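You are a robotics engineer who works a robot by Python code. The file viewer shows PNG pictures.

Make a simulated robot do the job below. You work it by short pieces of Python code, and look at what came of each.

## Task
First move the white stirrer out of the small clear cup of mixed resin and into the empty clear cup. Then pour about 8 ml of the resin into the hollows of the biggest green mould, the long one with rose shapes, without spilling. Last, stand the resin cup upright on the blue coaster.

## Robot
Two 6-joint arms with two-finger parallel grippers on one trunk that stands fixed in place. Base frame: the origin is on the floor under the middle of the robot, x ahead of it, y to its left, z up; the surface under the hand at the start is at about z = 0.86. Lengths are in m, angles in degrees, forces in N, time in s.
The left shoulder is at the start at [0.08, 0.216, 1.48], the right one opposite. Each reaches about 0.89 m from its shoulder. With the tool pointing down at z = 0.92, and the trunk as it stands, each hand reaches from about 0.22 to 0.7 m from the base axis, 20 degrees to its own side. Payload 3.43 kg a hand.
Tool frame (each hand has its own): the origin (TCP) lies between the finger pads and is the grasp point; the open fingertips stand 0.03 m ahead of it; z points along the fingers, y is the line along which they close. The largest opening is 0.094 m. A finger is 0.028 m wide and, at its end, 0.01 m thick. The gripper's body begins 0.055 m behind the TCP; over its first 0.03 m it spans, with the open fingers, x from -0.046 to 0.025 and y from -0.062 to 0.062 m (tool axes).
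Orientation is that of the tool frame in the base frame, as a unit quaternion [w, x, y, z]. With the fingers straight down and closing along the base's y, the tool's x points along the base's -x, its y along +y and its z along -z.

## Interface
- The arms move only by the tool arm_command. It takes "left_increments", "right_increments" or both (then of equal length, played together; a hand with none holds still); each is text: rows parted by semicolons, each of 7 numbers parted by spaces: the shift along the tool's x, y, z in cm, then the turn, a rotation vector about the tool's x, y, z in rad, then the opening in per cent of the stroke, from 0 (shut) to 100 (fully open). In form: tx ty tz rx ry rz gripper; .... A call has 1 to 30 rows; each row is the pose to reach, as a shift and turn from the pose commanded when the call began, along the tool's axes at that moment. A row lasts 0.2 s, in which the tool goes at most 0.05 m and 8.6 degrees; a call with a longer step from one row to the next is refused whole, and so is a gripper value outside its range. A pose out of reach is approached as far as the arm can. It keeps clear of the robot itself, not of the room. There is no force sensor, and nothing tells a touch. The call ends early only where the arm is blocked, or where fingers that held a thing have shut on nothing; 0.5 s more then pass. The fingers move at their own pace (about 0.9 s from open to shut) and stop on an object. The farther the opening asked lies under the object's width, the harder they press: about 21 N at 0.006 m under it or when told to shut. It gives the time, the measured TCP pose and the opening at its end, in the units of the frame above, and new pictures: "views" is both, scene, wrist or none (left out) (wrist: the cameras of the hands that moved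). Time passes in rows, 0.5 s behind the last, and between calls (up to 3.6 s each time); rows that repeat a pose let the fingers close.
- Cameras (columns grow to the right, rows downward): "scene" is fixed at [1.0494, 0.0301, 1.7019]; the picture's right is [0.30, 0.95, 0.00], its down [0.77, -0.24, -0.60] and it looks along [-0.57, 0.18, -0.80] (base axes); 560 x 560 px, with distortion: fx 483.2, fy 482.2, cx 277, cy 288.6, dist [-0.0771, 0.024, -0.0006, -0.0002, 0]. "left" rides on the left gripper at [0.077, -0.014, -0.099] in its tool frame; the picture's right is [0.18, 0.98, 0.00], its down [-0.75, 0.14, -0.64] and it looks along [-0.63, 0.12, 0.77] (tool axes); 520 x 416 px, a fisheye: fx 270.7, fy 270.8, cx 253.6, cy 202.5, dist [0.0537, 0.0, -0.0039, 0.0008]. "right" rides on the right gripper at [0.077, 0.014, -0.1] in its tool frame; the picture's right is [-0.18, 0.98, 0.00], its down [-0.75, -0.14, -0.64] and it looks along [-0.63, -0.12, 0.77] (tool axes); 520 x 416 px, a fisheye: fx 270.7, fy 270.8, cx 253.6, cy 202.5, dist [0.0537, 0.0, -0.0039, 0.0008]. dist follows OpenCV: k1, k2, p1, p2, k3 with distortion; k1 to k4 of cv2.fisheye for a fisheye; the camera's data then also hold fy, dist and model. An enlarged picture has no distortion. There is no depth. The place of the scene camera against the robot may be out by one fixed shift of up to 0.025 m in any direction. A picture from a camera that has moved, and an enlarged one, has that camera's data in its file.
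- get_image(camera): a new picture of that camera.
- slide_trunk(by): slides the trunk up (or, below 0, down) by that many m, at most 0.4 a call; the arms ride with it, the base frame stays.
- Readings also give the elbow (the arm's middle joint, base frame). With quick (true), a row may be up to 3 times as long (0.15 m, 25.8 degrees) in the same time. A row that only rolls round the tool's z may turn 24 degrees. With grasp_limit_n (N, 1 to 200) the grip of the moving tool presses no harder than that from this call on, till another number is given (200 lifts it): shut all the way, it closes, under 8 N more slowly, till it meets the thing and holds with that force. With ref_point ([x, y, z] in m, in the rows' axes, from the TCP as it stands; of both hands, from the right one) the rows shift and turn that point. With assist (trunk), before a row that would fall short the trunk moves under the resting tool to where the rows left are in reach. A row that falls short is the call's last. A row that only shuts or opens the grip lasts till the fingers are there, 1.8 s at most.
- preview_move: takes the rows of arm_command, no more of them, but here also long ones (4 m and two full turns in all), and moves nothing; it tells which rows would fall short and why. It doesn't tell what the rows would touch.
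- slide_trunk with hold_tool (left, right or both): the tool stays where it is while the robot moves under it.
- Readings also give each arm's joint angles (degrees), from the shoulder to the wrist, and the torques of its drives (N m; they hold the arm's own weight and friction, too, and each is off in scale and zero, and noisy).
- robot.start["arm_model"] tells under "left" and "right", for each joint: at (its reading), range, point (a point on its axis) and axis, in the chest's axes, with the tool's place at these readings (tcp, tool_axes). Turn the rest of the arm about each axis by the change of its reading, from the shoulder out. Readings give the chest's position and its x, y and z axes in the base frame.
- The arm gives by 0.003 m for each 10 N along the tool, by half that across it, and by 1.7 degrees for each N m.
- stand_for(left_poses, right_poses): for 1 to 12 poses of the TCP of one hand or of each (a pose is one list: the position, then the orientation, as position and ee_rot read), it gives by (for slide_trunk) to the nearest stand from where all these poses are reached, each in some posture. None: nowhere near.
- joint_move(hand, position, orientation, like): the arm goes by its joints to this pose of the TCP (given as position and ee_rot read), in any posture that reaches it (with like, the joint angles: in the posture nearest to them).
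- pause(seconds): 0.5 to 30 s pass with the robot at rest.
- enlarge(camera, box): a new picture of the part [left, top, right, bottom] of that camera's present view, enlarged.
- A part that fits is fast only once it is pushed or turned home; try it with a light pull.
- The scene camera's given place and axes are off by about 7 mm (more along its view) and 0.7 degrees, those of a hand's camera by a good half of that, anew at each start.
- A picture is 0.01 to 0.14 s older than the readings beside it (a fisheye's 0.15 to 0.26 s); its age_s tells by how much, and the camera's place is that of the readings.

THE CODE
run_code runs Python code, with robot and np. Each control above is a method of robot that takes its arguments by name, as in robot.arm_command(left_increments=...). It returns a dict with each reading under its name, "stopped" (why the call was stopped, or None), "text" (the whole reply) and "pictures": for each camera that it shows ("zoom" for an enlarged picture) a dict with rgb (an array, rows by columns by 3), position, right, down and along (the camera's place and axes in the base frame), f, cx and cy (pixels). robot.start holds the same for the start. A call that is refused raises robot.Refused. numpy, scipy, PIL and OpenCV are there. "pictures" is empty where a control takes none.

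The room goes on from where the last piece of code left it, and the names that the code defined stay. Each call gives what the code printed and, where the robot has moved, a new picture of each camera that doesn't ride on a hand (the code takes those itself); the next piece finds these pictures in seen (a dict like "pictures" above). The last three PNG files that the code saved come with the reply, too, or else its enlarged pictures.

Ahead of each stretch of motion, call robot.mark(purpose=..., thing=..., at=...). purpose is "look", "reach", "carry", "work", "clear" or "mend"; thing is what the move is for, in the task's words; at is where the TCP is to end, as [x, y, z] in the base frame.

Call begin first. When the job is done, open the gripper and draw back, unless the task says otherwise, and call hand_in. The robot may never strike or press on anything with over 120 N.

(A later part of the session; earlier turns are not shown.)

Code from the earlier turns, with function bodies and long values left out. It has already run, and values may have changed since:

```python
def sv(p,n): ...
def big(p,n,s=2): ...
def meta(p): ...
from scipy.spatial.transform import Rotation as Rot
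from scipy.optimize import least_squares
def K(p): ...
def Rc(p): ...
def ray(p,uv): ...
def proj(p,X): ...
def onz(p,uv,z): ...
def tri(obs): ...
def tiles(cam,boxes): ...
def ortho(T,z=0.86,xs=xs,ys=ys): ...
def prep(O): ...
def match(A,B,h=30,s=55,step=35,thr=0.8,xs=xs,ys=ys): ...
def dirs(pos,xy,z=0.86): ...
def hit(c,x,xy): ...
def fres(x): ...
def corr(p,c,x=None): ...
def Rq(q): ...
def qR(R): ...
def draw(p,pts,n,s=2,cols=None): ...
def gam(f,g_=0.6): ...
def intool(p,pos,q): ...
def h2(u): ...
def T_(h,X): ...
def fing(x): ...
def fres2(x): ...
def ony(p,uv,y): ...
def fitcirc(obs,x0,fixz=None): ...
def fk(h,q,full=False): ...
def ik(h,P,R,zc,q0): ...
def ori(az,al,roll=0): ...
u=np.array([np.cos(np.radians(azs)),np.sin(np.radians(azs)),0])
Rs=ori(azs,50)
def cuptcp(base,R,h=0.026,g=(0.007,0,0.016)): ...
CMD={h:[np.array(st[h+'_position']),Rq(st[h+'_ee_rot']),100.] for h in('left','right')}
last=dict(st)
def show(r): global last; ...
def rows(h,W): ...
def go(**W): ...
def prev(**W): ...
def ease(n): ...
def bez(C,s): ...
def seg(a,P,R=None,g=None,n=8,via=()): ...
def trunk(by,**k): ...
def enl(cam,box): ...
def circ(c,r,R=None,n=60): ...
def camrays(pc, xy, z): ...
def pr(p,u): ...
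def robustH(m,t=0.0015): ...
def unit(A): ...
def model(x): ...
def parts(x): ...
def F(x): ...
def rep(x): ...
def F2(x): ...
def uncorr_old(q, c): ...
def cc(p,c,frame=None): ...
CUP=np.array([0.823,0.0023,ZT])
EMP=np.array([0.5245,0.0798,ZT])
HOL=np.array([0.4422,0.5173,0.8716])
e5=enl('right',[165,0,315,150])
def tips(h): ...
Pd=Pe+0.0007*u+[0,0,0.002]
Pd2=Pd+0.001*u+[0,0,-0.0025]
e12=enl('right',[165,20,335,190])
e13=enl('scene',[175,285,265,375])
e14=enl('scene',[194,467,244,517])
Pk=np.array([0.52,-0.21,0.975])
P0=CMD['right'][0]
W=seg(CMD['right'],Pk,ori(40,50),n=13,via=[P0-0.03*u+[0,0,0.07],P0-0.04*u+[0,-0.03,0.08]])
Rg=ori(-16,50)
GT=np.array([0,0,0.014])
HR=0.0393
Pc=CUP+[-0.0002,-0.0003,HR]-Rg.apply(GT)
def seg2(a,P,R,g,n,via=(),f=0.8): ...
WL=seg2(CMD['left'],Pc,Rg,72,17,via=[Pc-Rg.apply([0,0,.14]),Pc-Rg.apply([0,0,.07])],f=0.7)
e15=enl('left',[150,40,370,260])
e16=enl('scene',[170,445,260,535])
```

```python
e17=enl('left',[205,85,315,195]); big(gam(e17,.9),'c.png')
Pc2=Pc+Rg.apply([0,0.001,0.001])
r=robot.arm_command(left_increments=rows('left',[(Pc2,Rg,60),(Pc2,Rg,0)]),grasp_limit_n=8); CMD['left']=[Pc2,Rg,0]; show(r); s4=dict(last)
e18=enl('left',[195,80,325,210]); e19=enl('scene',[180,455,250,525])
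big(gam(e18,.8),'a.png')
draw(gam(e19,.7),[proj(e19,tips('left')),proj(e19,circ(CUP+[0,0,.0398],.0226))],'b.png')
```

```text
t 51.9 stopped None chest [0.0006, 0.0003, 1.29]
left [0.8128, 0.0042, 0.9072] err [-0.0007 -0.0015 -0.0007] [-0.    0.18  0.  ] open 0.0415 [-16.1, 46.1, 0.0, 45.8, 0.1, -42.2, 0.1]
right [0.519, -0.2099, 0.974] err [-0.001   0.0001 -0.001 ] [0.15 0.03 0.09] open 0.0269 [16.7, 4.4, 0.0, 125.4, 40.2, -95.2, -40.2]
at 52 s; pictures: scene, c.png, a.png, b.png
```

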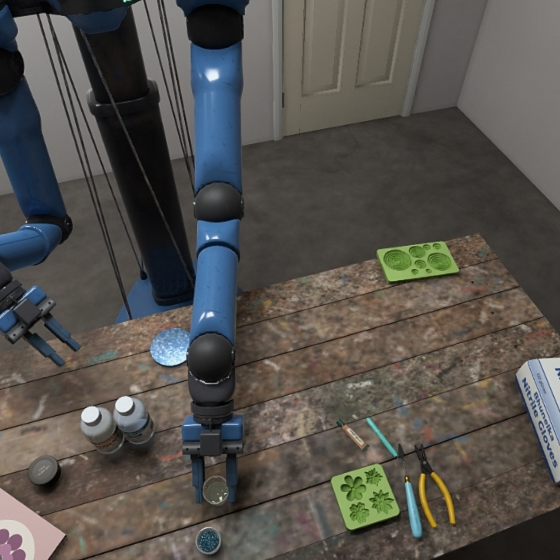

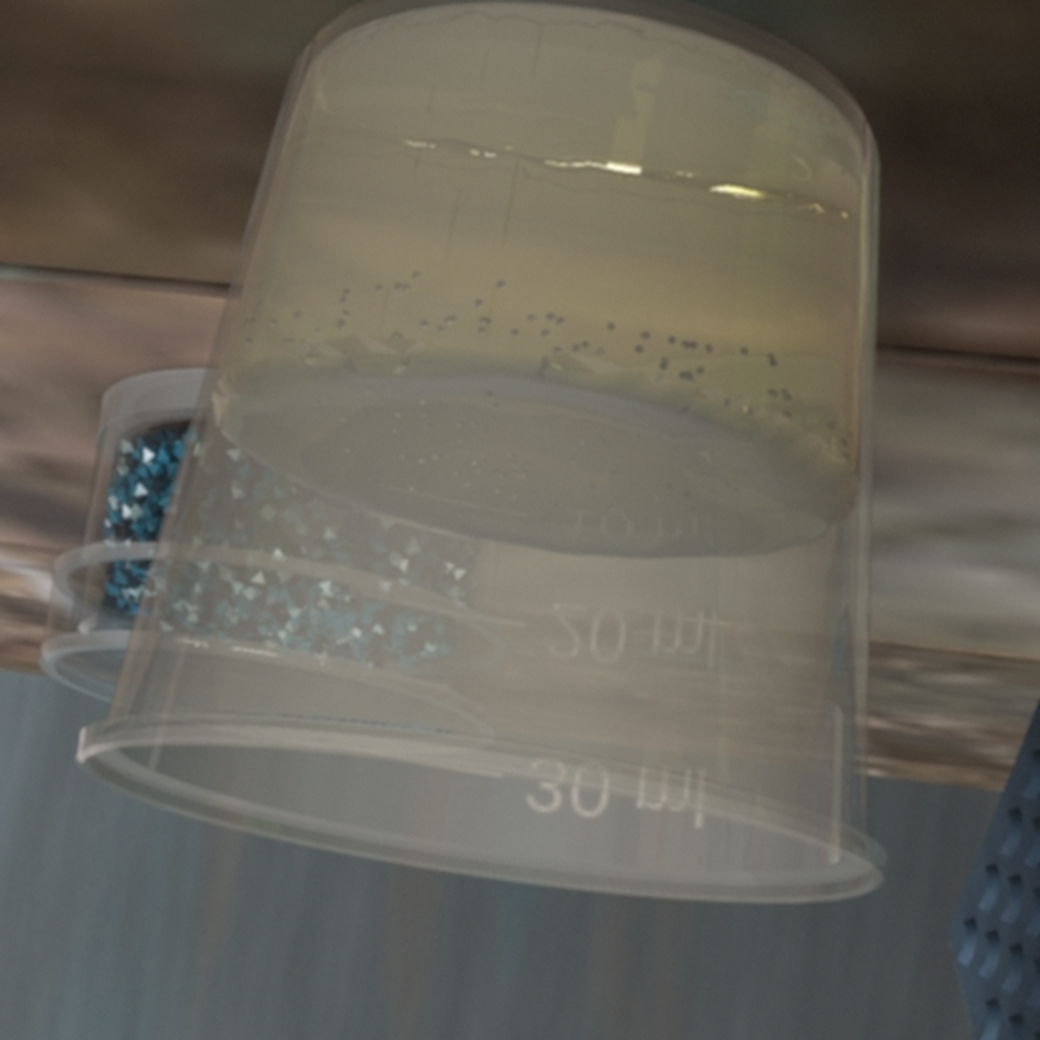

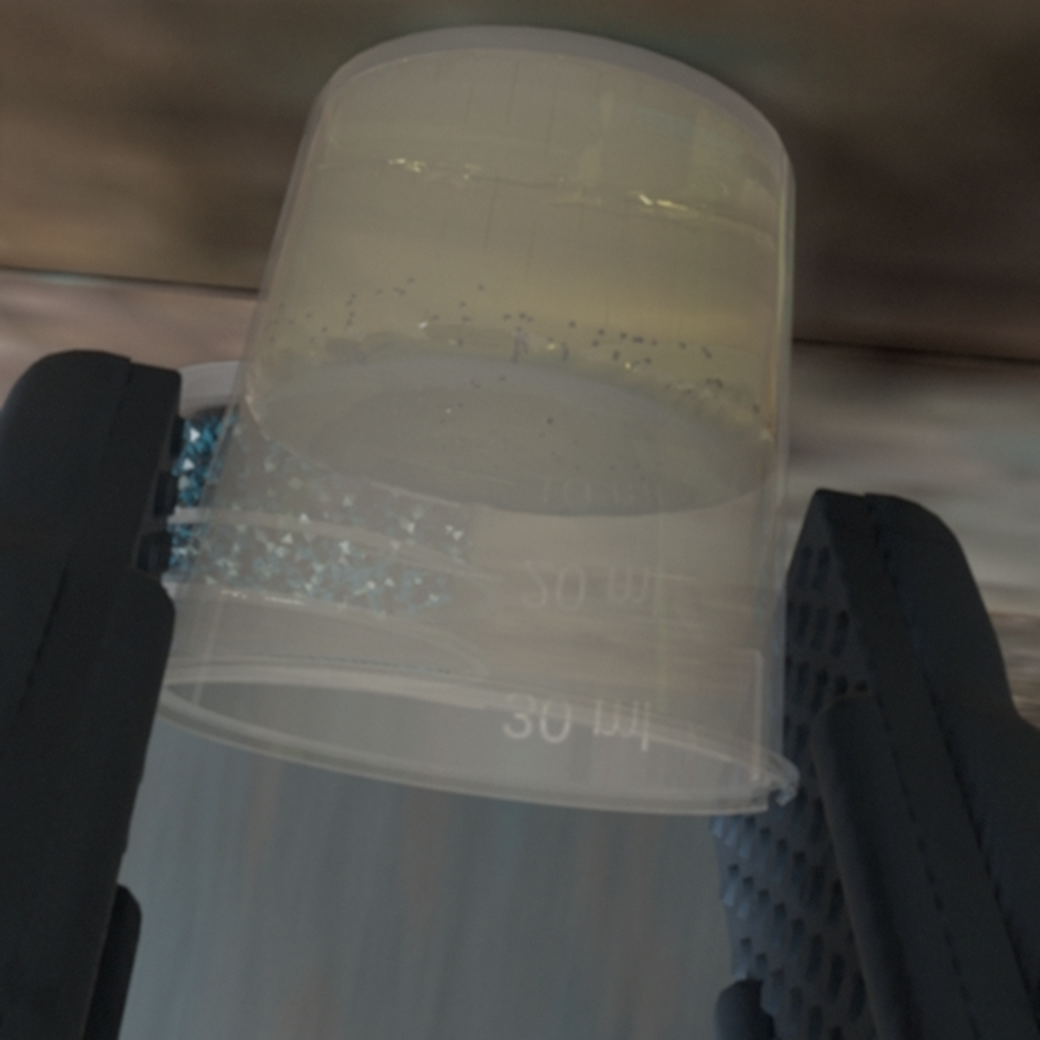

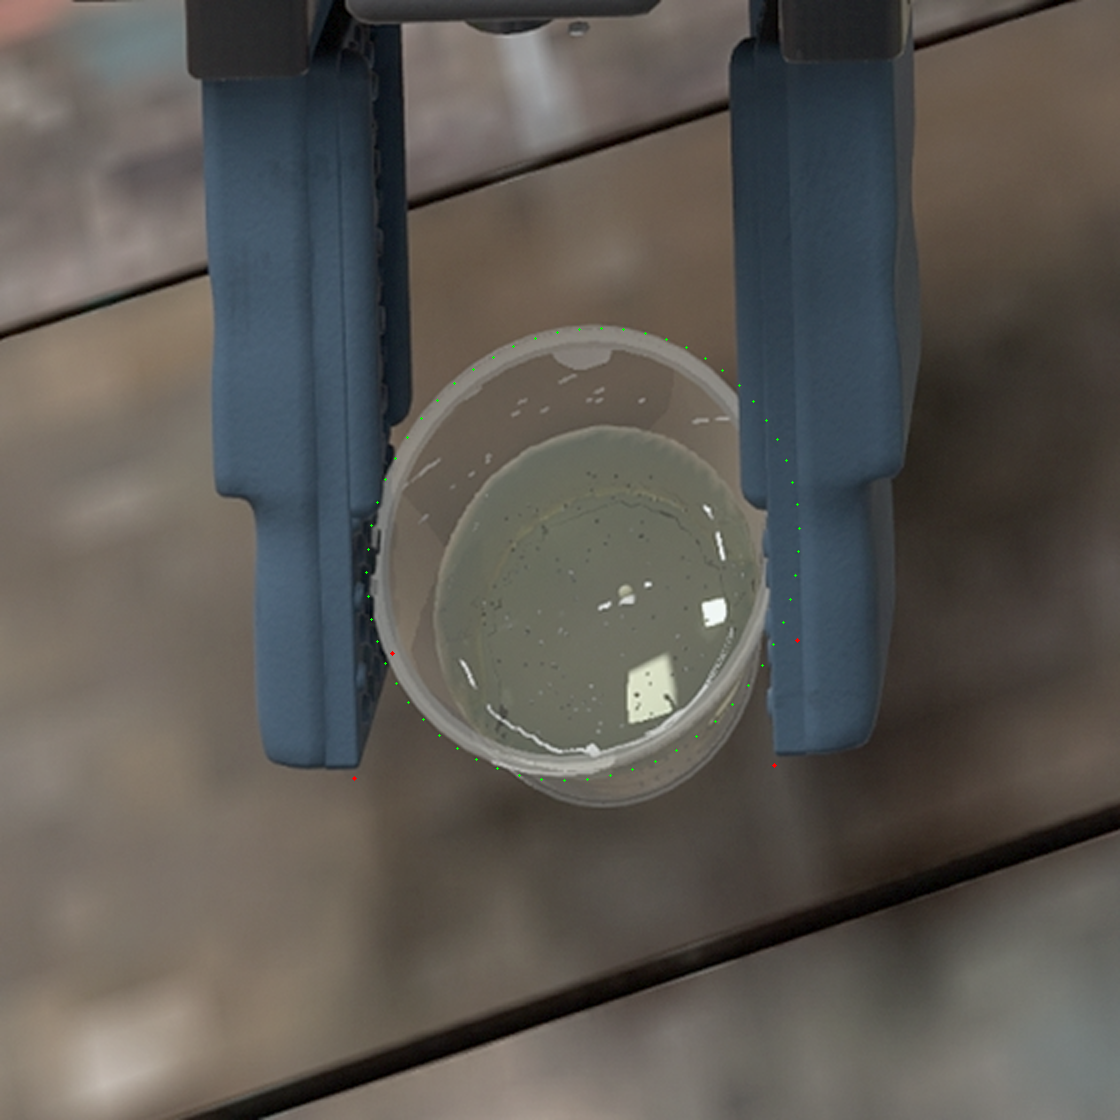

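```python
Rin=ori(0,50).inv()   # cup axes in the tool frame
RIMT=Rq(s4['left_ee_rot']).inv().apply(CUP+[0,0.0005,0.0400]-np.array(s4['left_position'])); RIMT[1]=0; print(RIMT)
LIPT=RIMT+Rin.apply([0.022,0,0])
def pourpose(tl,hz,dx=0.007,dy=0):
    R=ori(0,50-tl); return (HOL+[dx,dy,hz]-R.apply(LIPT),R,0)
# cup interior
r0,r1,H0,H1=0.0153,0.0204,0.001,0.040
g_=np.mgrid[-.021:.021:.0003,-.021:.021:.0003,H0+.00015:H1:.0003].reshape(3,-1).T
IN=g_[np.hypot(g_[:,0],g_[:,1])<r0+(r1-r0)*(g_[:,2]-H0)/(H1-H0)]; dv=.0003**3*1e6
def vol(tl,head=0):
    n=np.array([-np.sin(np.radians(tl)),0,np.cos(np.radians(tl))]); return ((IN-[r1,0,H1])@n<head).sum()*dv
print([(h,round((IN[:,2]<h).sum()*dv,1)) for h in(.011,.013,.019,.0204,.024,.033)])
for tl in range(40,80,4): print(tl,[round(vol(tl,h),1) for h in(0,.001,.002,.003)])
robot.mark(purpose='carry',thing='small clear cup of mixed resin',at=pourpose(35,0.04)[0].tolist())
r=trunk(0.18)
e20=enl('left',[195,80,325,210]); big(gam(e20,.8),'a.png')
```

```text
[-0.0013  0.      0.0123]
[(0.011, np.float64(7.9)), (0.013, np.float64(9.8)), (0.019, np.float64(15.4)), (0.0204, np.float64(16.9)), (0.024, np.float64(20.6)), (0.033, np.float64(30.7))]
40 [np.float64(20.2), np.float64(21.6), np.float64(22.9), np.float64(24.3)]
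44 [np.float64(17.8), np.float64(19.2), np.float64(20.6), np.float64(22.0)]
48 [np.float64(15.1), np.float64(16.6), np.float64(18.1), np.float64(19.6)]
52 [np.float64(12.5), np.float64(13.9), np.float64(15.4), np.float64(16.9)]
56 [np.float64(9.9), np.float64(11.3), np.float64(12.7), np.float64(14.2)]
60 [np.float64(7.7), np.float64(8.9), np.float64(10.3), np.float64(11.7)]
64 [np.float64(5.6), np.float64(6.8), np.float64(8.0), np.float64(9.3)]
68 [np.float64(3.9), np.float64(4.9), np.float64(6.0), np.float64(7.2)]
72 [np.float64(2.4), np.float64(3.3), np.float64(4.3), np.float64(5.3)]
76 [np.float64(1.2), np.float64(1.9), np.float64(2.7), np.float64(3.7)]
t 55.1 stopped None chest [0.0003, 0.0001, 1.4698]
left [0.8126, 0.0049, 1.0863] err [-0.0009 -0.0008 -0.0016] [-0.    0.18  0.  ] open 0.0415 [-16.1, 46.2, 0.0, 45.7, 0.1, -42.1, 0.1]
right [0.5182, -0.2096, 1.1548] err [-0.0018  0.0004 -0.0002] [0.15 0.03 0.09] open 0.0269 [16.7, 4.5, 0.0, 125.4, 40.2, -95.2, -40.1]
at 55 s; pictures: scene, a.png
```

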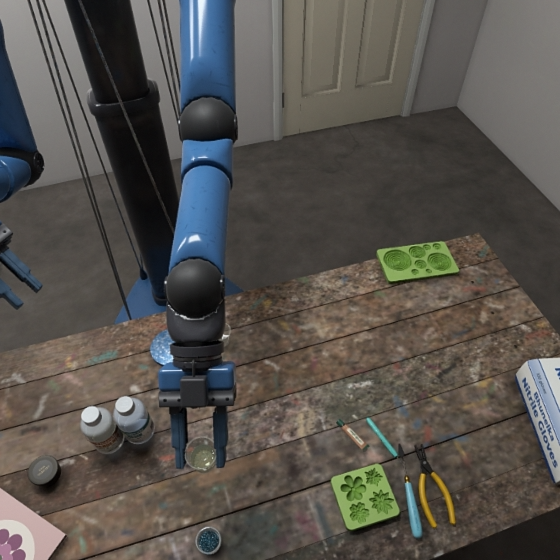

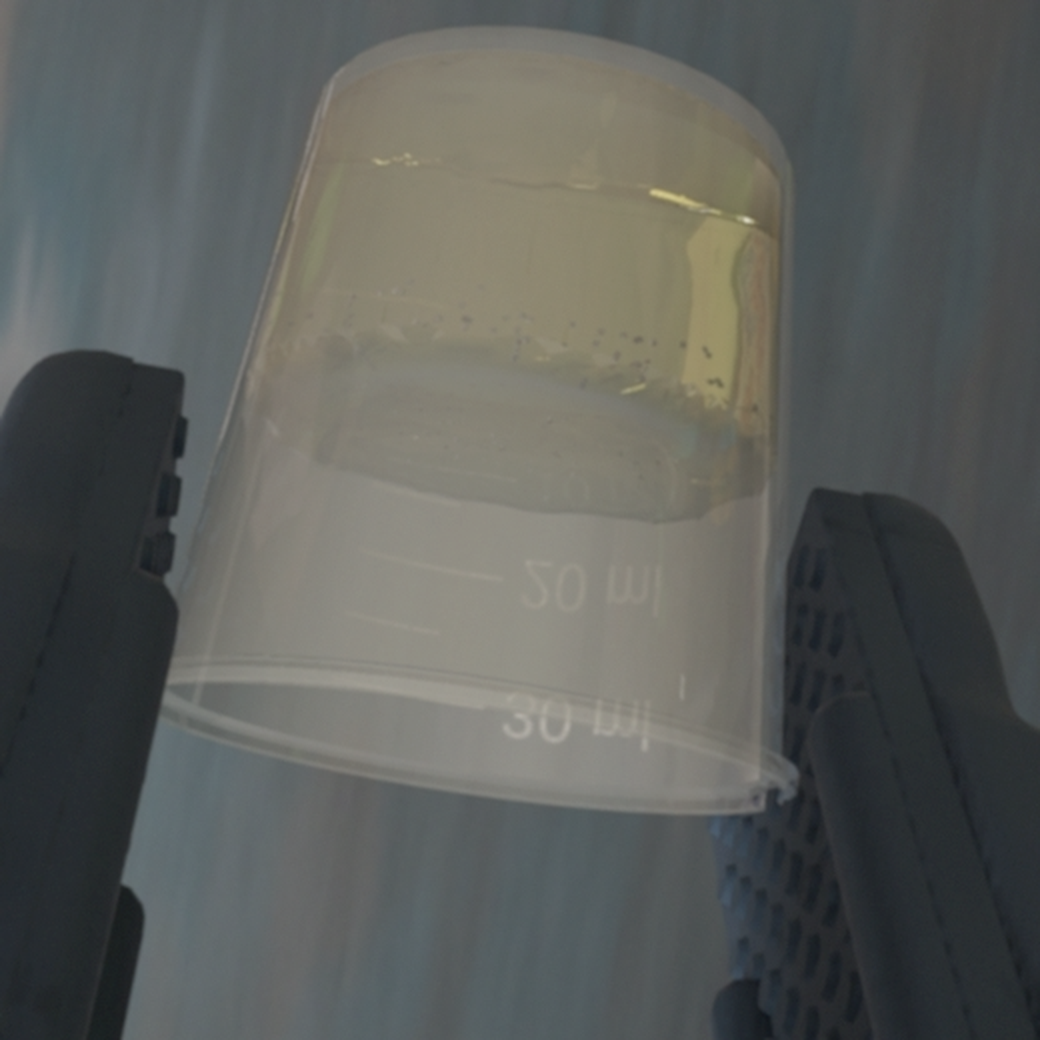

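```python
CMD['left'][0]=CMD['left'][0]+[-0.001,-0.001,-0.001]
Pt,Rt,_=pourpose(32,0.042); P0=CMD['left'][0]; n=28
def sm(t): t=min(1,max(0,t)); return t*t*(3-2*t)
W=[]
for i in range(1,n+1):
    t=i/n; W.append((bez([P0,P0*0.6+Pt*0.4+[0,0,0.03],Pt+[0.03,-0.04,0.07],Pt],sm(t)),ori(-16+16*sm(t/0.7),50-32*sm((t-0.6)/0.4)),0))
print(max(np.linalg.norm(a[0]-b[0]) for a,b in zip(W[:-1],W[1:])))
prev(left=W)
robot.mark(purpose='carry',thing='small clear cup of mixed resin',at=Pt.tolist())
r=go(left=W)
def cupnow():
    R=Rq(last['left_ee_rot']); P=np.array(last['left_position']); c=P+R.apply(RIMT); Rk=R*Rin
    return c,Rk,P+R.apply(LIPT)
def look(over=True):
    c,Rk,lip=cupnow(); out=[]
    drop=np.array([[lip[0],lip[1],z] for z in np.linspace(HOL[2]-.007,lip[2],4)])
    for cam,box,n in(('left',[165,70,365,270],'a.png'),('scene',[365,220,430,285],'b.png')):
        e=enl(cam,box); out.append(e)
        draw(gam(e,.8),[proj(e,circ(c,.0226,Rk)),proj(e,circ(HOL,.0326)),proj(e,drop)] if over else [],n)
    print('lip',lip-HOL); return out
v0=look()
R2=cc(robot.get_image(camera='right')['pictures']['right'],'R'); print(proj(R2,HOL)); sv(R2,'c.png')
```

```text
0.04184966168559284
every row is in reach
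t 65.1 stopped None chest [0.0001, 0.0005, 1.4698]
left [0.4261, 0.5173, 0.9354] err [ 0.0005  0.     -0.0011] [-0.24 -0.19  0.08] open 0.0415 [47.0, 9.2, 0.0, 89.8, 13.3, -86.7, -46.2]
right [0.5178, -0.2093, 1.1553] err [-0.0022  0.0007  0.0003] [0.15 0.04 0.33] open 0.0269 [16.7, 4.5, 0.0, 125.4, 40.2, -95.2, -40.1]
lip [ 0.0076 -0.0001  0.0409]
[[491.5153  52.2268]]
at 67 s; pictures: scene, a.png, b.png, c.png
```

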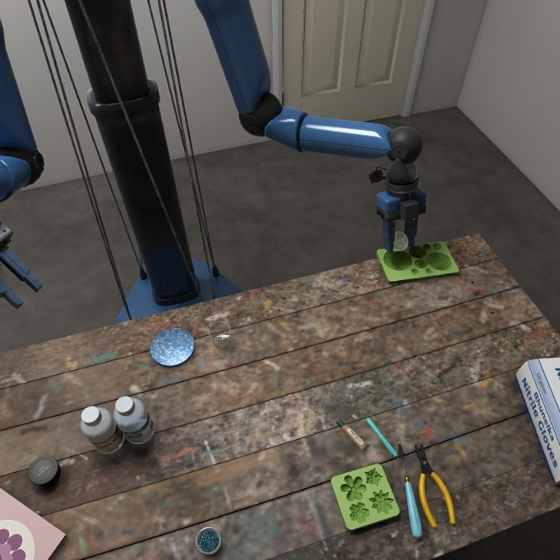

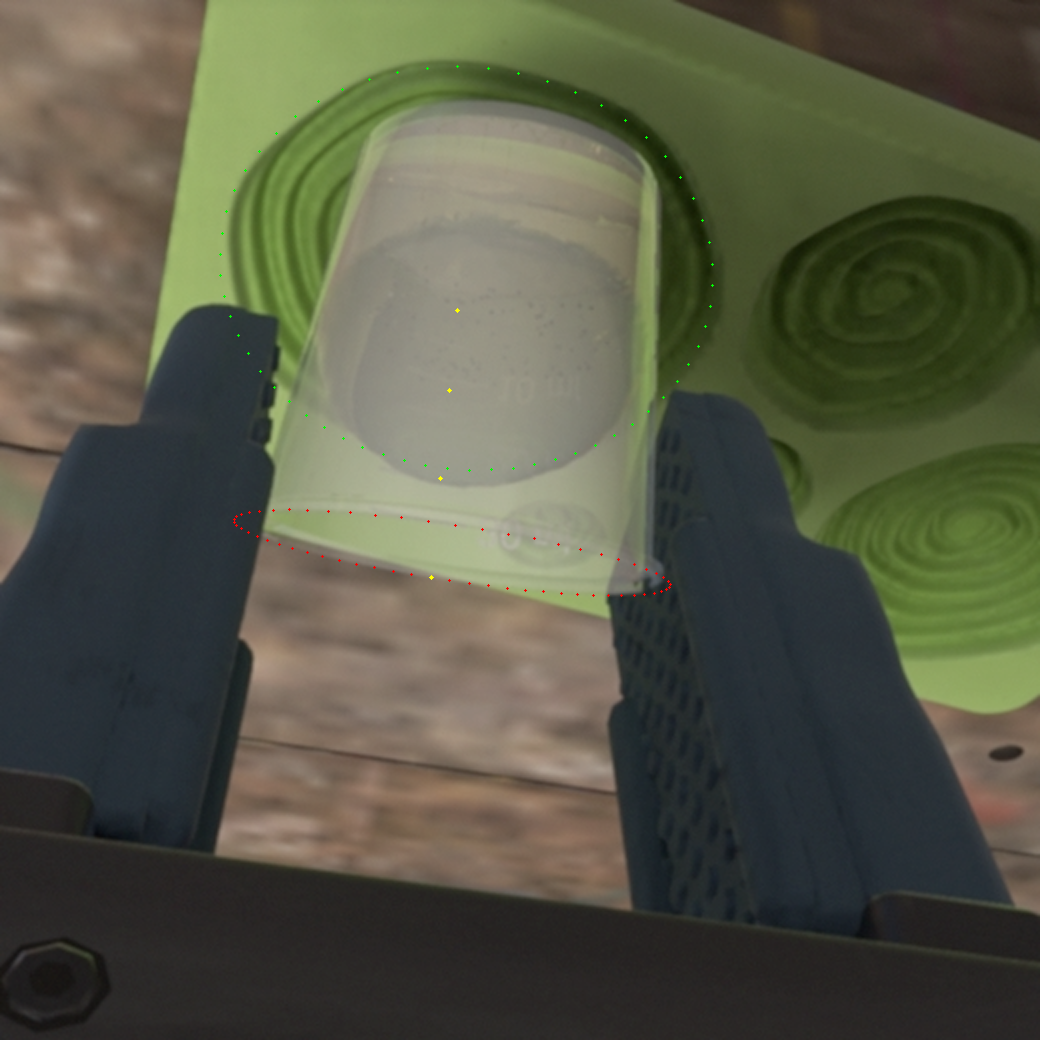

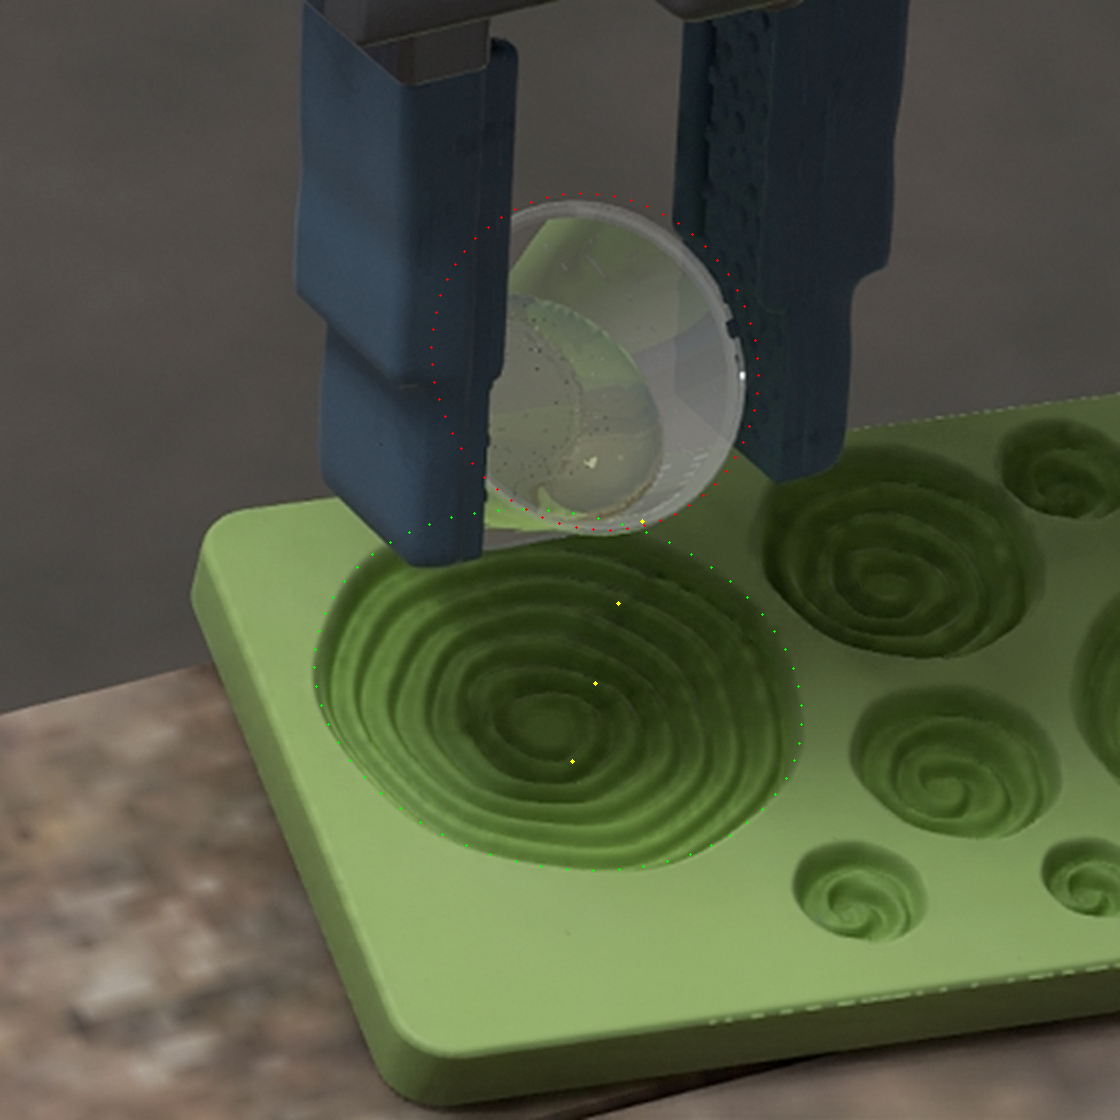

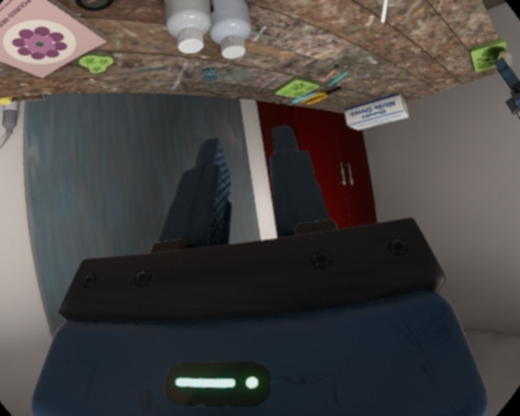

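```python
def hz(tl): return 0.04*np.cos(np.radians(tl))+0.006*np.sin(np.radians(tl))+0.006
def tiltrows(a,b,n): return [pourpose(a+(b-a)*s,hz(a+(b-a)*s)) for s in ease(n)]
W=tiltrows(32,57,18)
robot.mark(purpose='work',thing='pour the resin into the green rose mould',at=W[-1][0].tolist())
r=go(left=W)
v1=look(False)
def side():
    e=enl('right',[472,38,520,86]); g=gam(e,.8); g['rgb']=g['rgb'][::-1,::-1].copy(); big(g,'c.png'); return e
w1=side()
```

```text
t 70.8 stopped None chest [0.0001, 0.0004, 1.4698]
left [0.438, 0.5168, 0.935] err [ 0.0005 -0.0005 -0.0002] [-0.11 -0.12  0.01] open 0.0415 [38.2, 21.6, 0.0, 73.7, -4.3, -100.7, -38.8]
right [0.5178, -0.2093, 1.1553] err [-0.0022  0.0007  0.0003] [0.15 0.03 0.09] open 0.0269 [16.7, 4.5, 0.0, 125.4, 40.2, -95.2, -40.1]
lip [ 0.0076 -0.0006  0.0326]
at 73 s; pictures: scene, a.png, b.png, c.png
```

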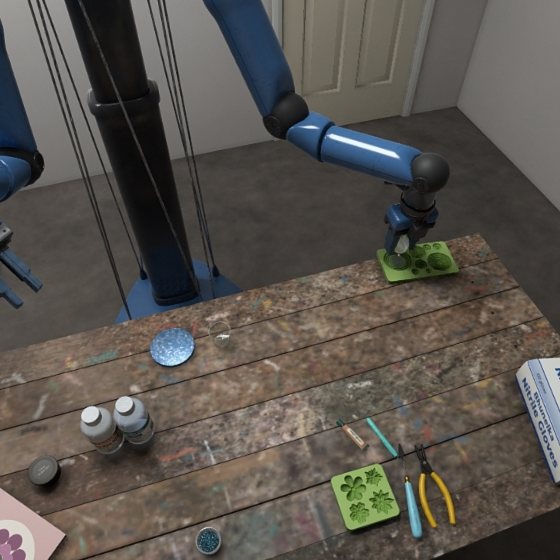

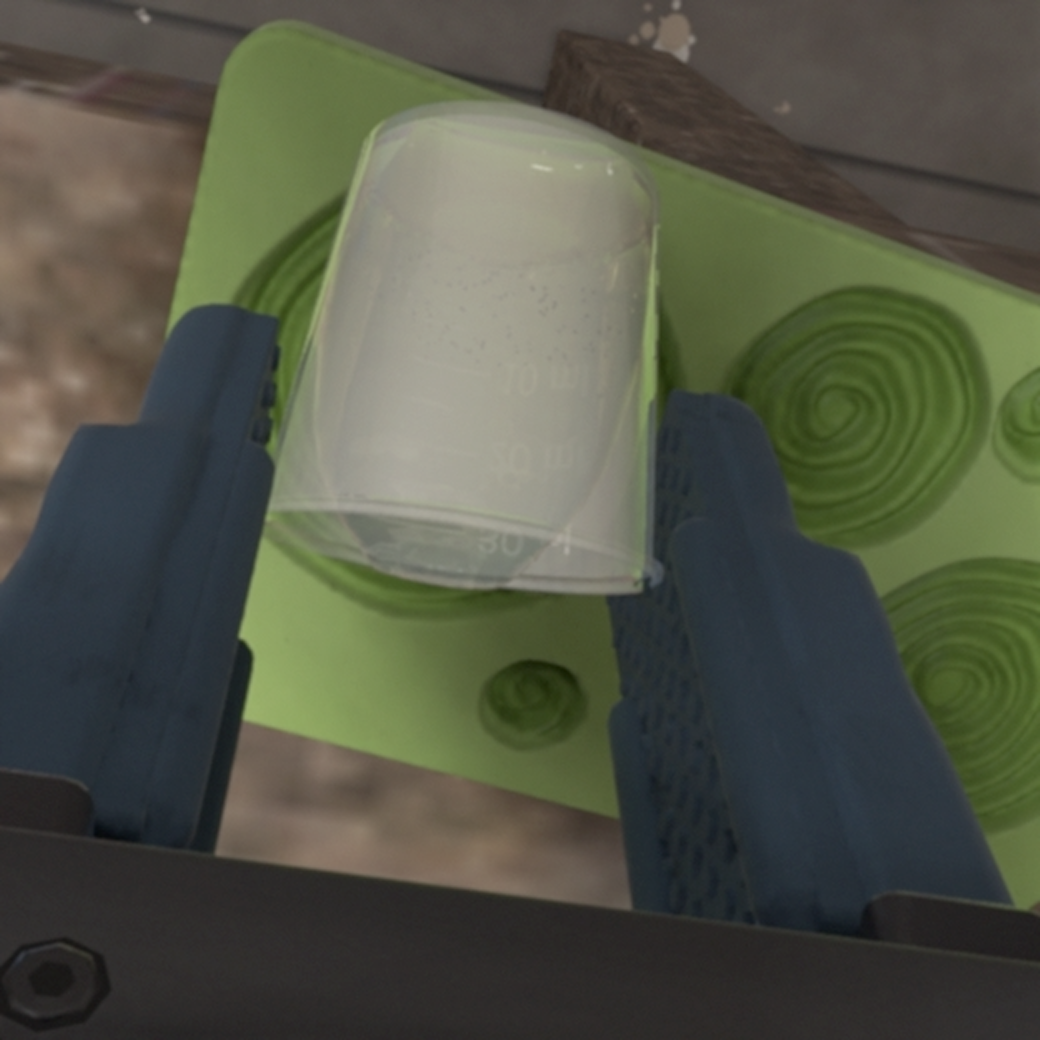

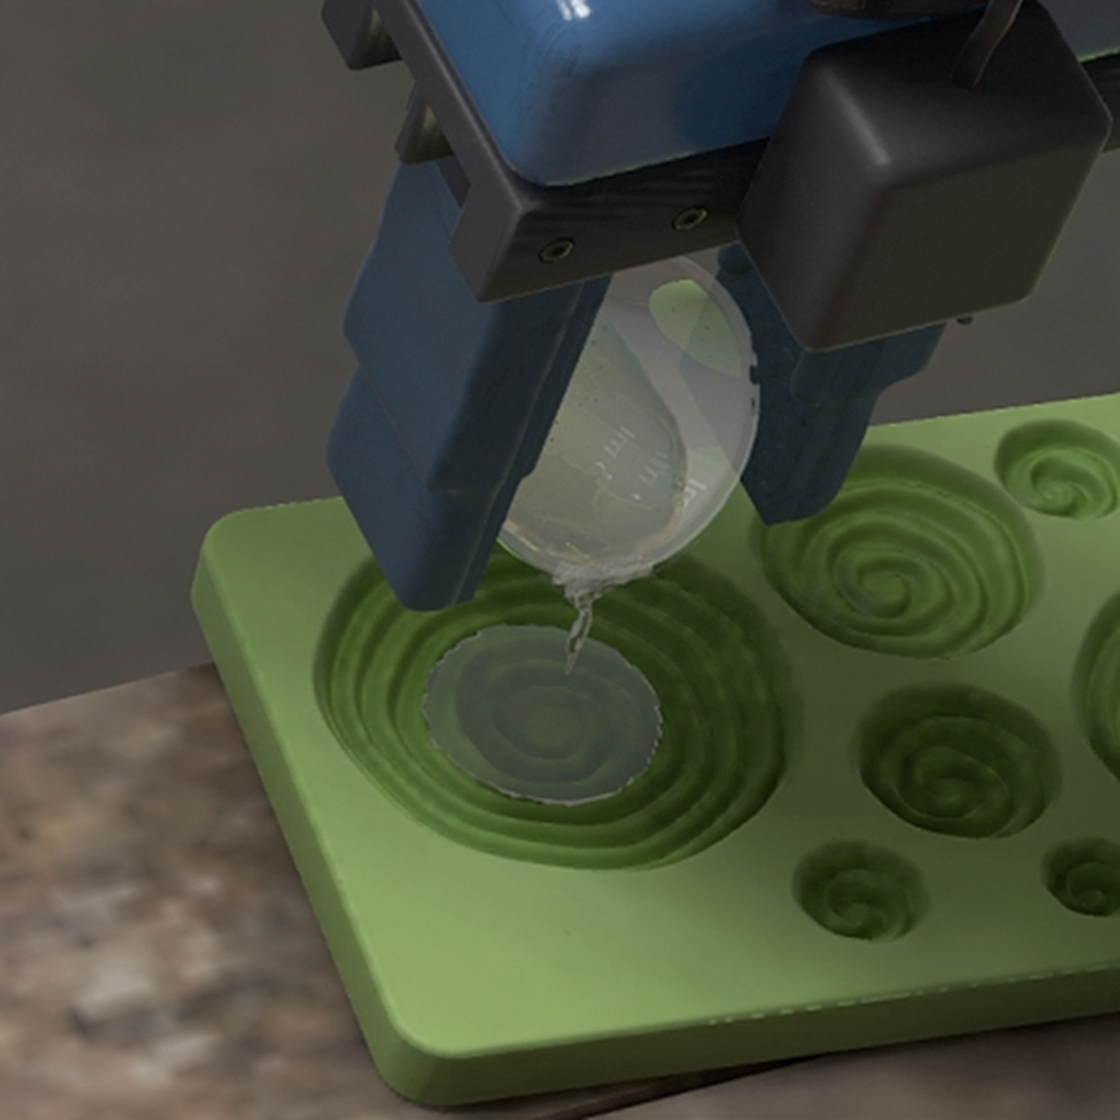

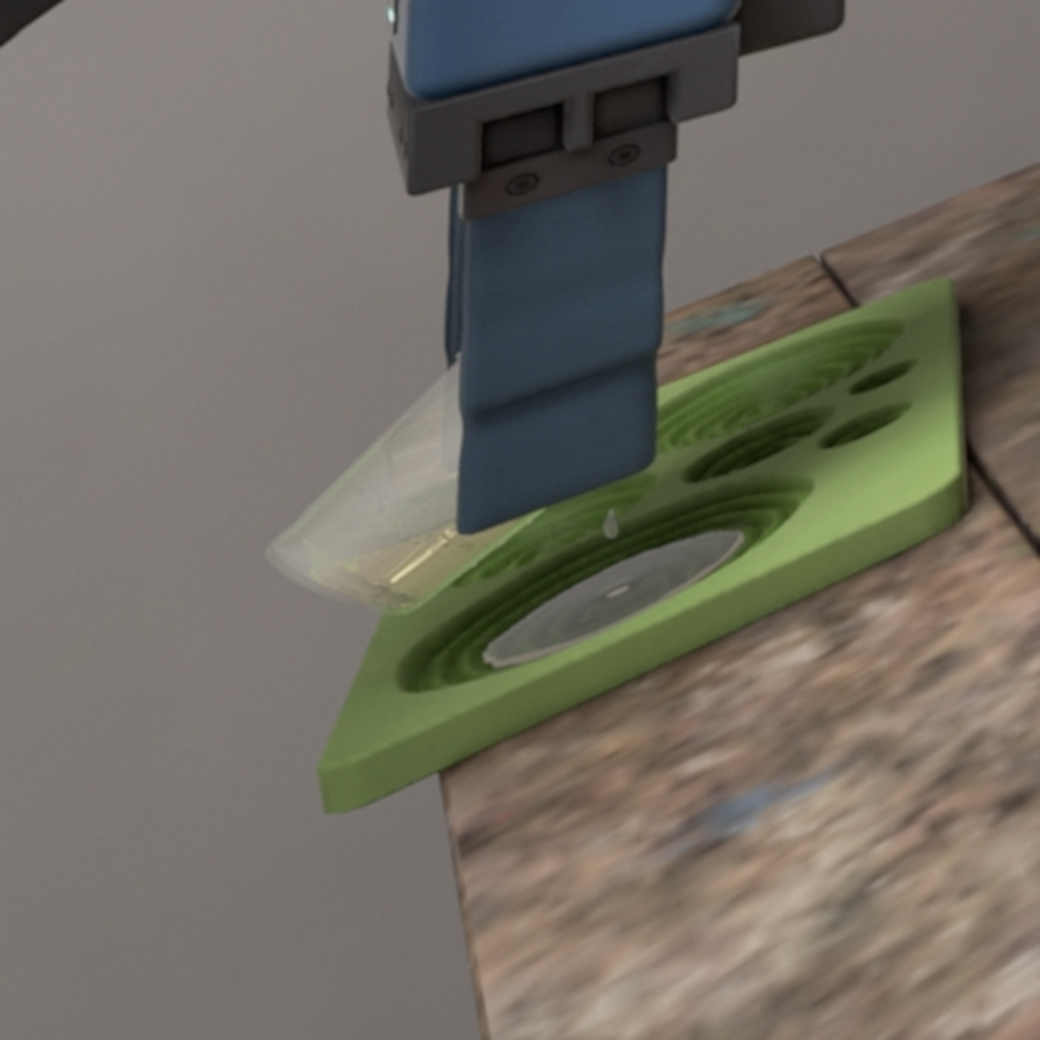

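```python
def outline(tl,head,n=120):
    nn=np.array([-np.sin(np.radians(tl)),0,np.cos(np.radians(tl))]); d=head+np.array([r1,0,H1])@nn; k=(r1-r0)/(H1-H0); o=[]
    for t in np.linspace(0,2*np.pi,n,endpoint=False):
        h=(d-nn[0]*np.cos(t)*(r0-k*H0))/(nn[0]*np.cos(t)*k+nn[2])
        if H0<=h<=H1: rr=r0+k*(h-H0); o.append([rr*np.cos(t),rr*np.sin(t),h])
    x=(d-nn[2]*H0)/nn[0] if tl else 1
    if abs(x)<r0:
        w=np.sqrt(r0**2-x*x); o+=[[x,y,H0] for y in np.linspace(-w,w,25)]
    return np.array(o)-[0,0,H1]
# cup pose in the left camera, from the upright picture
t20=intool(e18,s4['left_position'],s4['left_ee_rot'])
def dist_to(P,U): return np.array([np.min(np.linalg.norm(P-x,axis=1)) for x in U])
rimU=h2([[160,718],[300,762],[500,797],[700,815],[765,812]]); baseU=h2([[330,78],[400,36],[520,25],[650,52],[750,108],[790,165]]); rimlowU=h2([[799,778]])
def fcup(x):
    Rk=Rot.from_rotvec([x[3],x[4],x[5]])*Rin; c=RIMT+x[:3]
    return np.r_[dist_to(proj(t20,circ(c,.0225,Rk,3000)),rimU),dist_to(proj(t20,circ(c+Rk.apply([0,0,-.04]),.016,Rk,3000)),baseU),dist_to(proj(t20,circ(c+Rk.apply([0,0,-.0012]),.0225,Rk,3000)),rimlowU),x[:3]/.002,x[3:]/.01]
s_=least_squares(fcup,np.zeros(6),x_scale=[.001]*3+[.01]*3,diff_step=None,method='trf'); XC=s_.x; print(XC,s_.fun)
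def level(tl,heads=(0,.002,.004)):
    e=enl('left',[195,80,325,210]); t=intool(e,last['left_position'],last['left_ee_rot']); Rk=Rot.from_rotvec(XC[3:])*Rin; c=RIMT+XC[:3]
    g=dict(e); a=e['rgb'].astype(float); ce=a[100:330,170:350].reshape(-1,3).mean(0); g['rgb']=np.clip((a-ce)*3.5+140,0,255).astype(np.uint8)
    draw(g,[proj(t,c+Rk.apply(outline(tl,h))) for h in heads]+[proj(t,circ(c,.0225,Rk)),proj(t,circ(c+Rk.apply([0,0,-.04]),.016,Rk))],'a.png')
    print([(h,round(vol(tl,h),1)) for h in heads])
    s=enl('scene',[372,228,424,280]); big(gam(s,.8),'b.png')
    return e,s,side()
v2=level(57)
```

```text
[-0.0022 -0.0012  0.0023 -0.0092 -0.0243  0.009 ] [ 0.3851  0.6613  0.6096  0.1757  0.7006  2.1231  0.0737  1.4672  1.0365  0.7054  0.8933  1.0382 -1.0934 -0.6131  1.1715 -0.9242 -2.4319  0.9039]
[(0, np.float64(9.4)), (0.002, np.float64(12.1)), (0.004, np.float64(15.0))]
at 74 s; pictures: a.png, b.png, c.png
```

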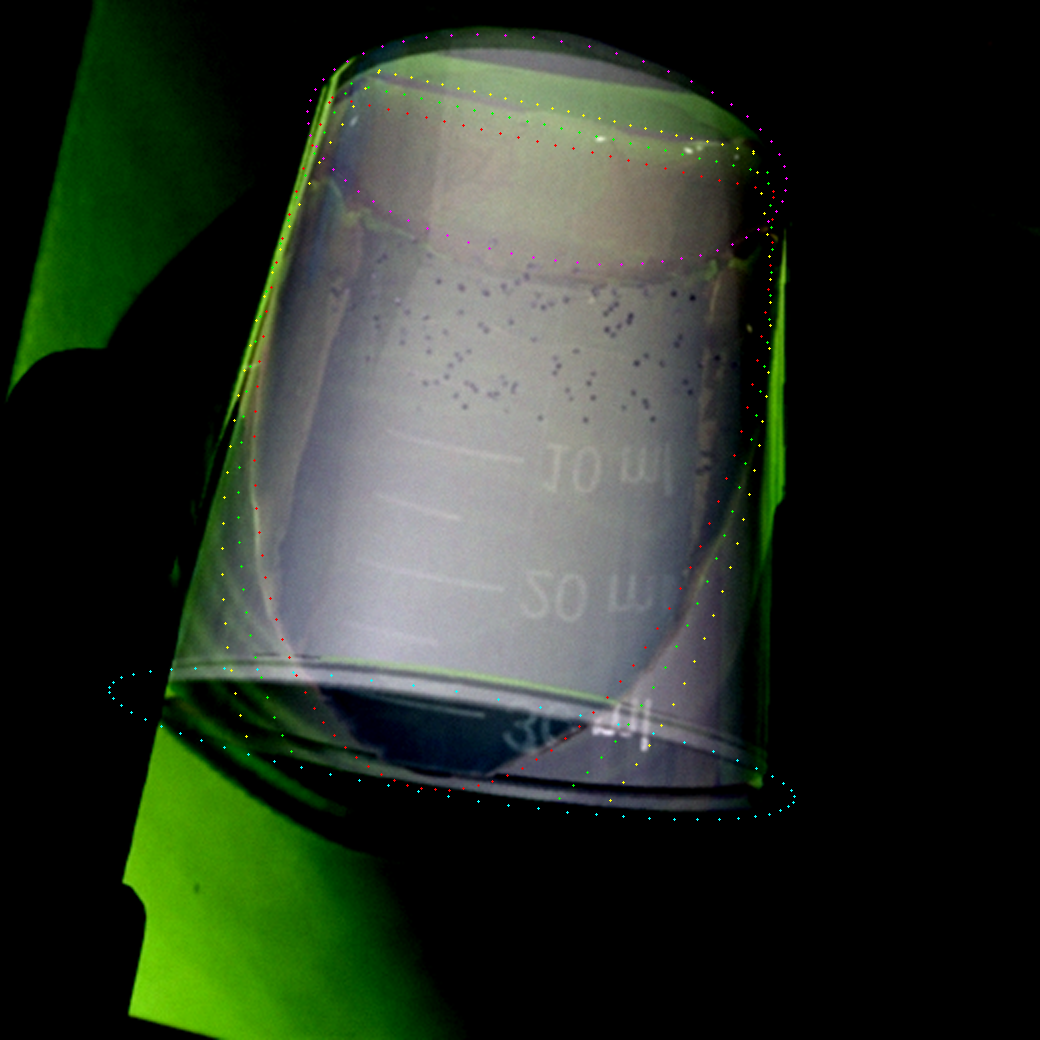

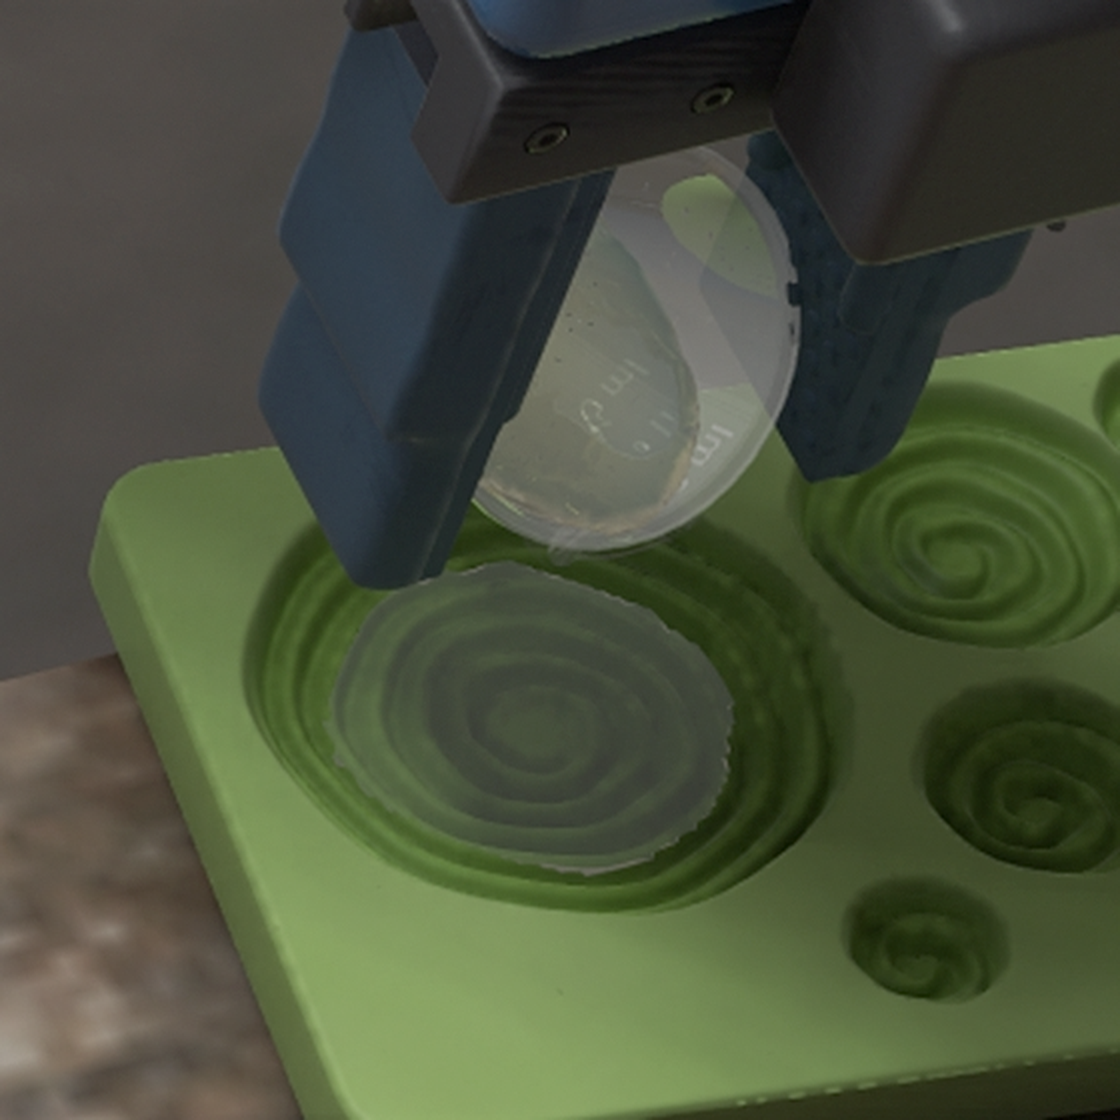

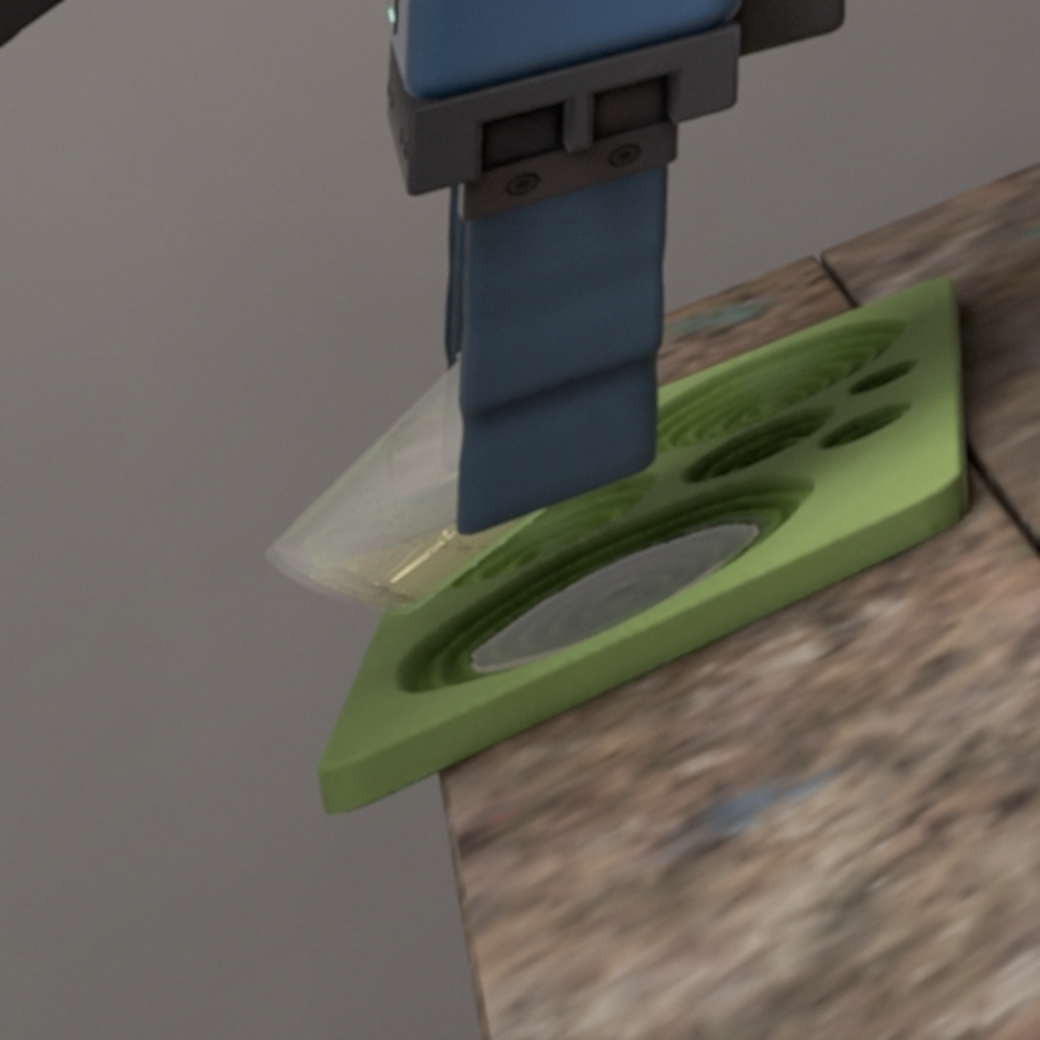

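```python
def wall(p,uv,c,Rk,far=True,ra=r0,rb=r1):
    o=Rk.inv().apply(p['position']-c)+[0,0,H1]; out=[]; k=(rb-ra)/(H1-H0)
    for d in Rk.inv().apply(ray(p,uv)):
        a0=ra+k*(o[2]-H0); a1=k*d[2]
        rt=np.roots([d[0]**2+d[1]**2-a1**2,2*(o[0]*d[0]+o[1]*d[1]-a0*a1),o[0]**2+o[1]**2-a0**2]).real
        out.append(o+d*(rt.max() if far else rt.min()))
    return np.array(out)
Rk=Rot.from_rotvec(XC[3:])*Rin; ck=RIMT+XC[:3]
print('marks 20,25,30',wall(t20,h2([[500,578],[440,632],[483,714]]),ck,Rk,True,.016,.021)*1000)
print('upright far edge',wall(t20,h2([[400,485],[500,505],[600,515],[700,508]]),ck,Rk)*1000)
print('upright near edge',wall(t20,h2([[450,325],[450,357],[650,355],[650,382]]),ck,Rk,False)*1000)
def Vof(P,tl):
    n=np.array([-np.sin(np.radians(tl)),0,np.cos(np.radians(tl))]); s=np.sort(IN@n); return np.searchsorted(s,P@n)*dv
print(Vof(wall(t20,h2([[400,485],[500,505],[600,515],[700,508]]),ck,Rk),0),Vof(wall(t20,h2([[450,325],[450,357],[650,355],[650,382]]),ck,Rk,False),0))
t32=dict(v0[0]); t32.update({k:t20[k] for k in('position','right','down','along')})
print('32 far',Vof(wall(t32,h2([[470,487],[560,465],[390,463]]),ck,Rk),32),'near',Vof(wall(t32,h2([[480,216],[480,233]]),ck,Rk,False),32))
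print('57 far',Vof(wall(t20,h2([[255,520],[290,650],[350,730],[550,745],[650,672],[720,540]]),ck,Rk),57))
o=Rk.inv().apply(t20['position']-ck)+[0,0,H1]; d=Rk.inv().apply(ray(t20,h2([[450,92],[550,117],[650,135]]))); Pb=o+d*((H0-o[2])/d[:,2])[:,None]; print('floor',Pb*1000,Vof(Pb,57))
# first, still surface seen by the right camera (e5): fit cup pose there
def fitcup(p,c0,R0_,rimU,baseU):
    def f(x):
        Rk=Rot.from_rotvec(x[3:])*R0_; c=c0+x[:3]
        return np.r_[dist_to(proj(p,circ(c,.0225,Rk,6000)),rimU),dist_to(proj(p,circ(c+Rk.apply([0,0,-.04]),.016,Rk,6000)),baseU),x[:3]/.002,x[3:]/.003]
    s=least_squares(f,np.zeros(6),x_scale=[.001]*3+[.01]*3); print(s.x,np.abs(s.fun).max()); return c0+s.x[:3],Rot.from_rotvec(s.x[3:])*R0_
c5,R5=fitcup(e5,CUP+[0,0,.04],Rot.identity(),h2([[210,830],[300,900],[430,915],[620,890],[740,832],[786,765]]),h2([[228,285],[320,182],[440,152],[560,182],[630,255]]))
print('marks',wall(e5,h2([[413,734],[375,783],[425,842]]),c5,R5,True,.016,.021)*1000)
print('far',wall(e5,h2([[330,668],[600,642]]),c5,R5)*1000,'near',wall(e5,h2([[500,420],[350,445],[620,440]]),c5,R5,False)*1000)
```

```text
marks 20,25,30 [[18.7139  2.9323 23.9491]
 [19.5266 -0.8349 28.6463]
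 [19.9554  3.424  34.127 ]]
upright far edge [[16.7006 -5.7196 18.9926]
 [17.5227  1.94   18.8155]
 [15.0542  9.1756 18.8184]
 [ 8.7432 15.2972 18.7379]]
upright near edge [[-16.6204  -5.7869  18.5808]
 [-16.9826  -5.5121  20.5365]
 [-16.4415   6.0237  17.9017]
 [-16.5823   6.251   19.5168]]
[15.3778 15.085  15.085  15.085 ] [15.085  16.8629 14.2141 15.9679]
32 far [14.0859 13.8334 14.0494] near [18.1321 20.0488]
57 far [10.449   9.5735  8.9383  9.1559 10.8485 11.1379]
floor [[-7.8246 -7.6293  1.    ]
 [-7.3904 -1.1842  1.    ]
 [-7.8662  5.1842  1.    ]] [12.717  12.1954 12.7664]
[ 0.0004  0.0006 -0.0008  0.0028  0.0006 -0.0001] 1.6614852868825434
marks [[18.8016 -2.7973 24.4667]
 [18.3267 -6.9398 29.0537]
 [20.025  -2.8712 33.9922]]
far [[14.764  -9.9762 20.2593]
 [11.3117 13.719  19.973 ]] near [[-17.7414  -0.6374  19.7574]
 [-14.3962 -10.3372  19.5294]
 [-15.6107   8.3755  19.4727]]
at 74 s; pictures: none, as the robot has not moved
```

```python
W=tiltrows(57,63.5,7)
robot.mark(purpose='work',thing='pour the resin into the green rose mould',at=W[-1][0].tolist())
r=go(left=W)
r=robot.pause(seconds=2.5)
v3=level(63.5)
```

```text
t 75.2 stopped None chest [0.0001, 0.0005, 1.4698]
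left [0.4412, 0.5174, 0.9327] err [ 0.0002  0.0001 -0.    ] [ 0.   -0.06  0.  ] open 0.0415 [36.4, 25.5, 0.0, 66.4, -8.1, -102.7, -37.4]
right [0.5179, -0.2093, 1.1552] err [-0.0021  0.0007  0.0002] [0.15 0.03 0.09] open 0.0269 [16.7, 4.5, 0.0, 125.4, 40.2, -95.2, -40.1]
[(0, np.float64(5.9)), (0.002, np.float64(8.3)), (0.004, np.float64(11.0))]
at 80 s; pictures: scene, a.png, b.png, c.png
```

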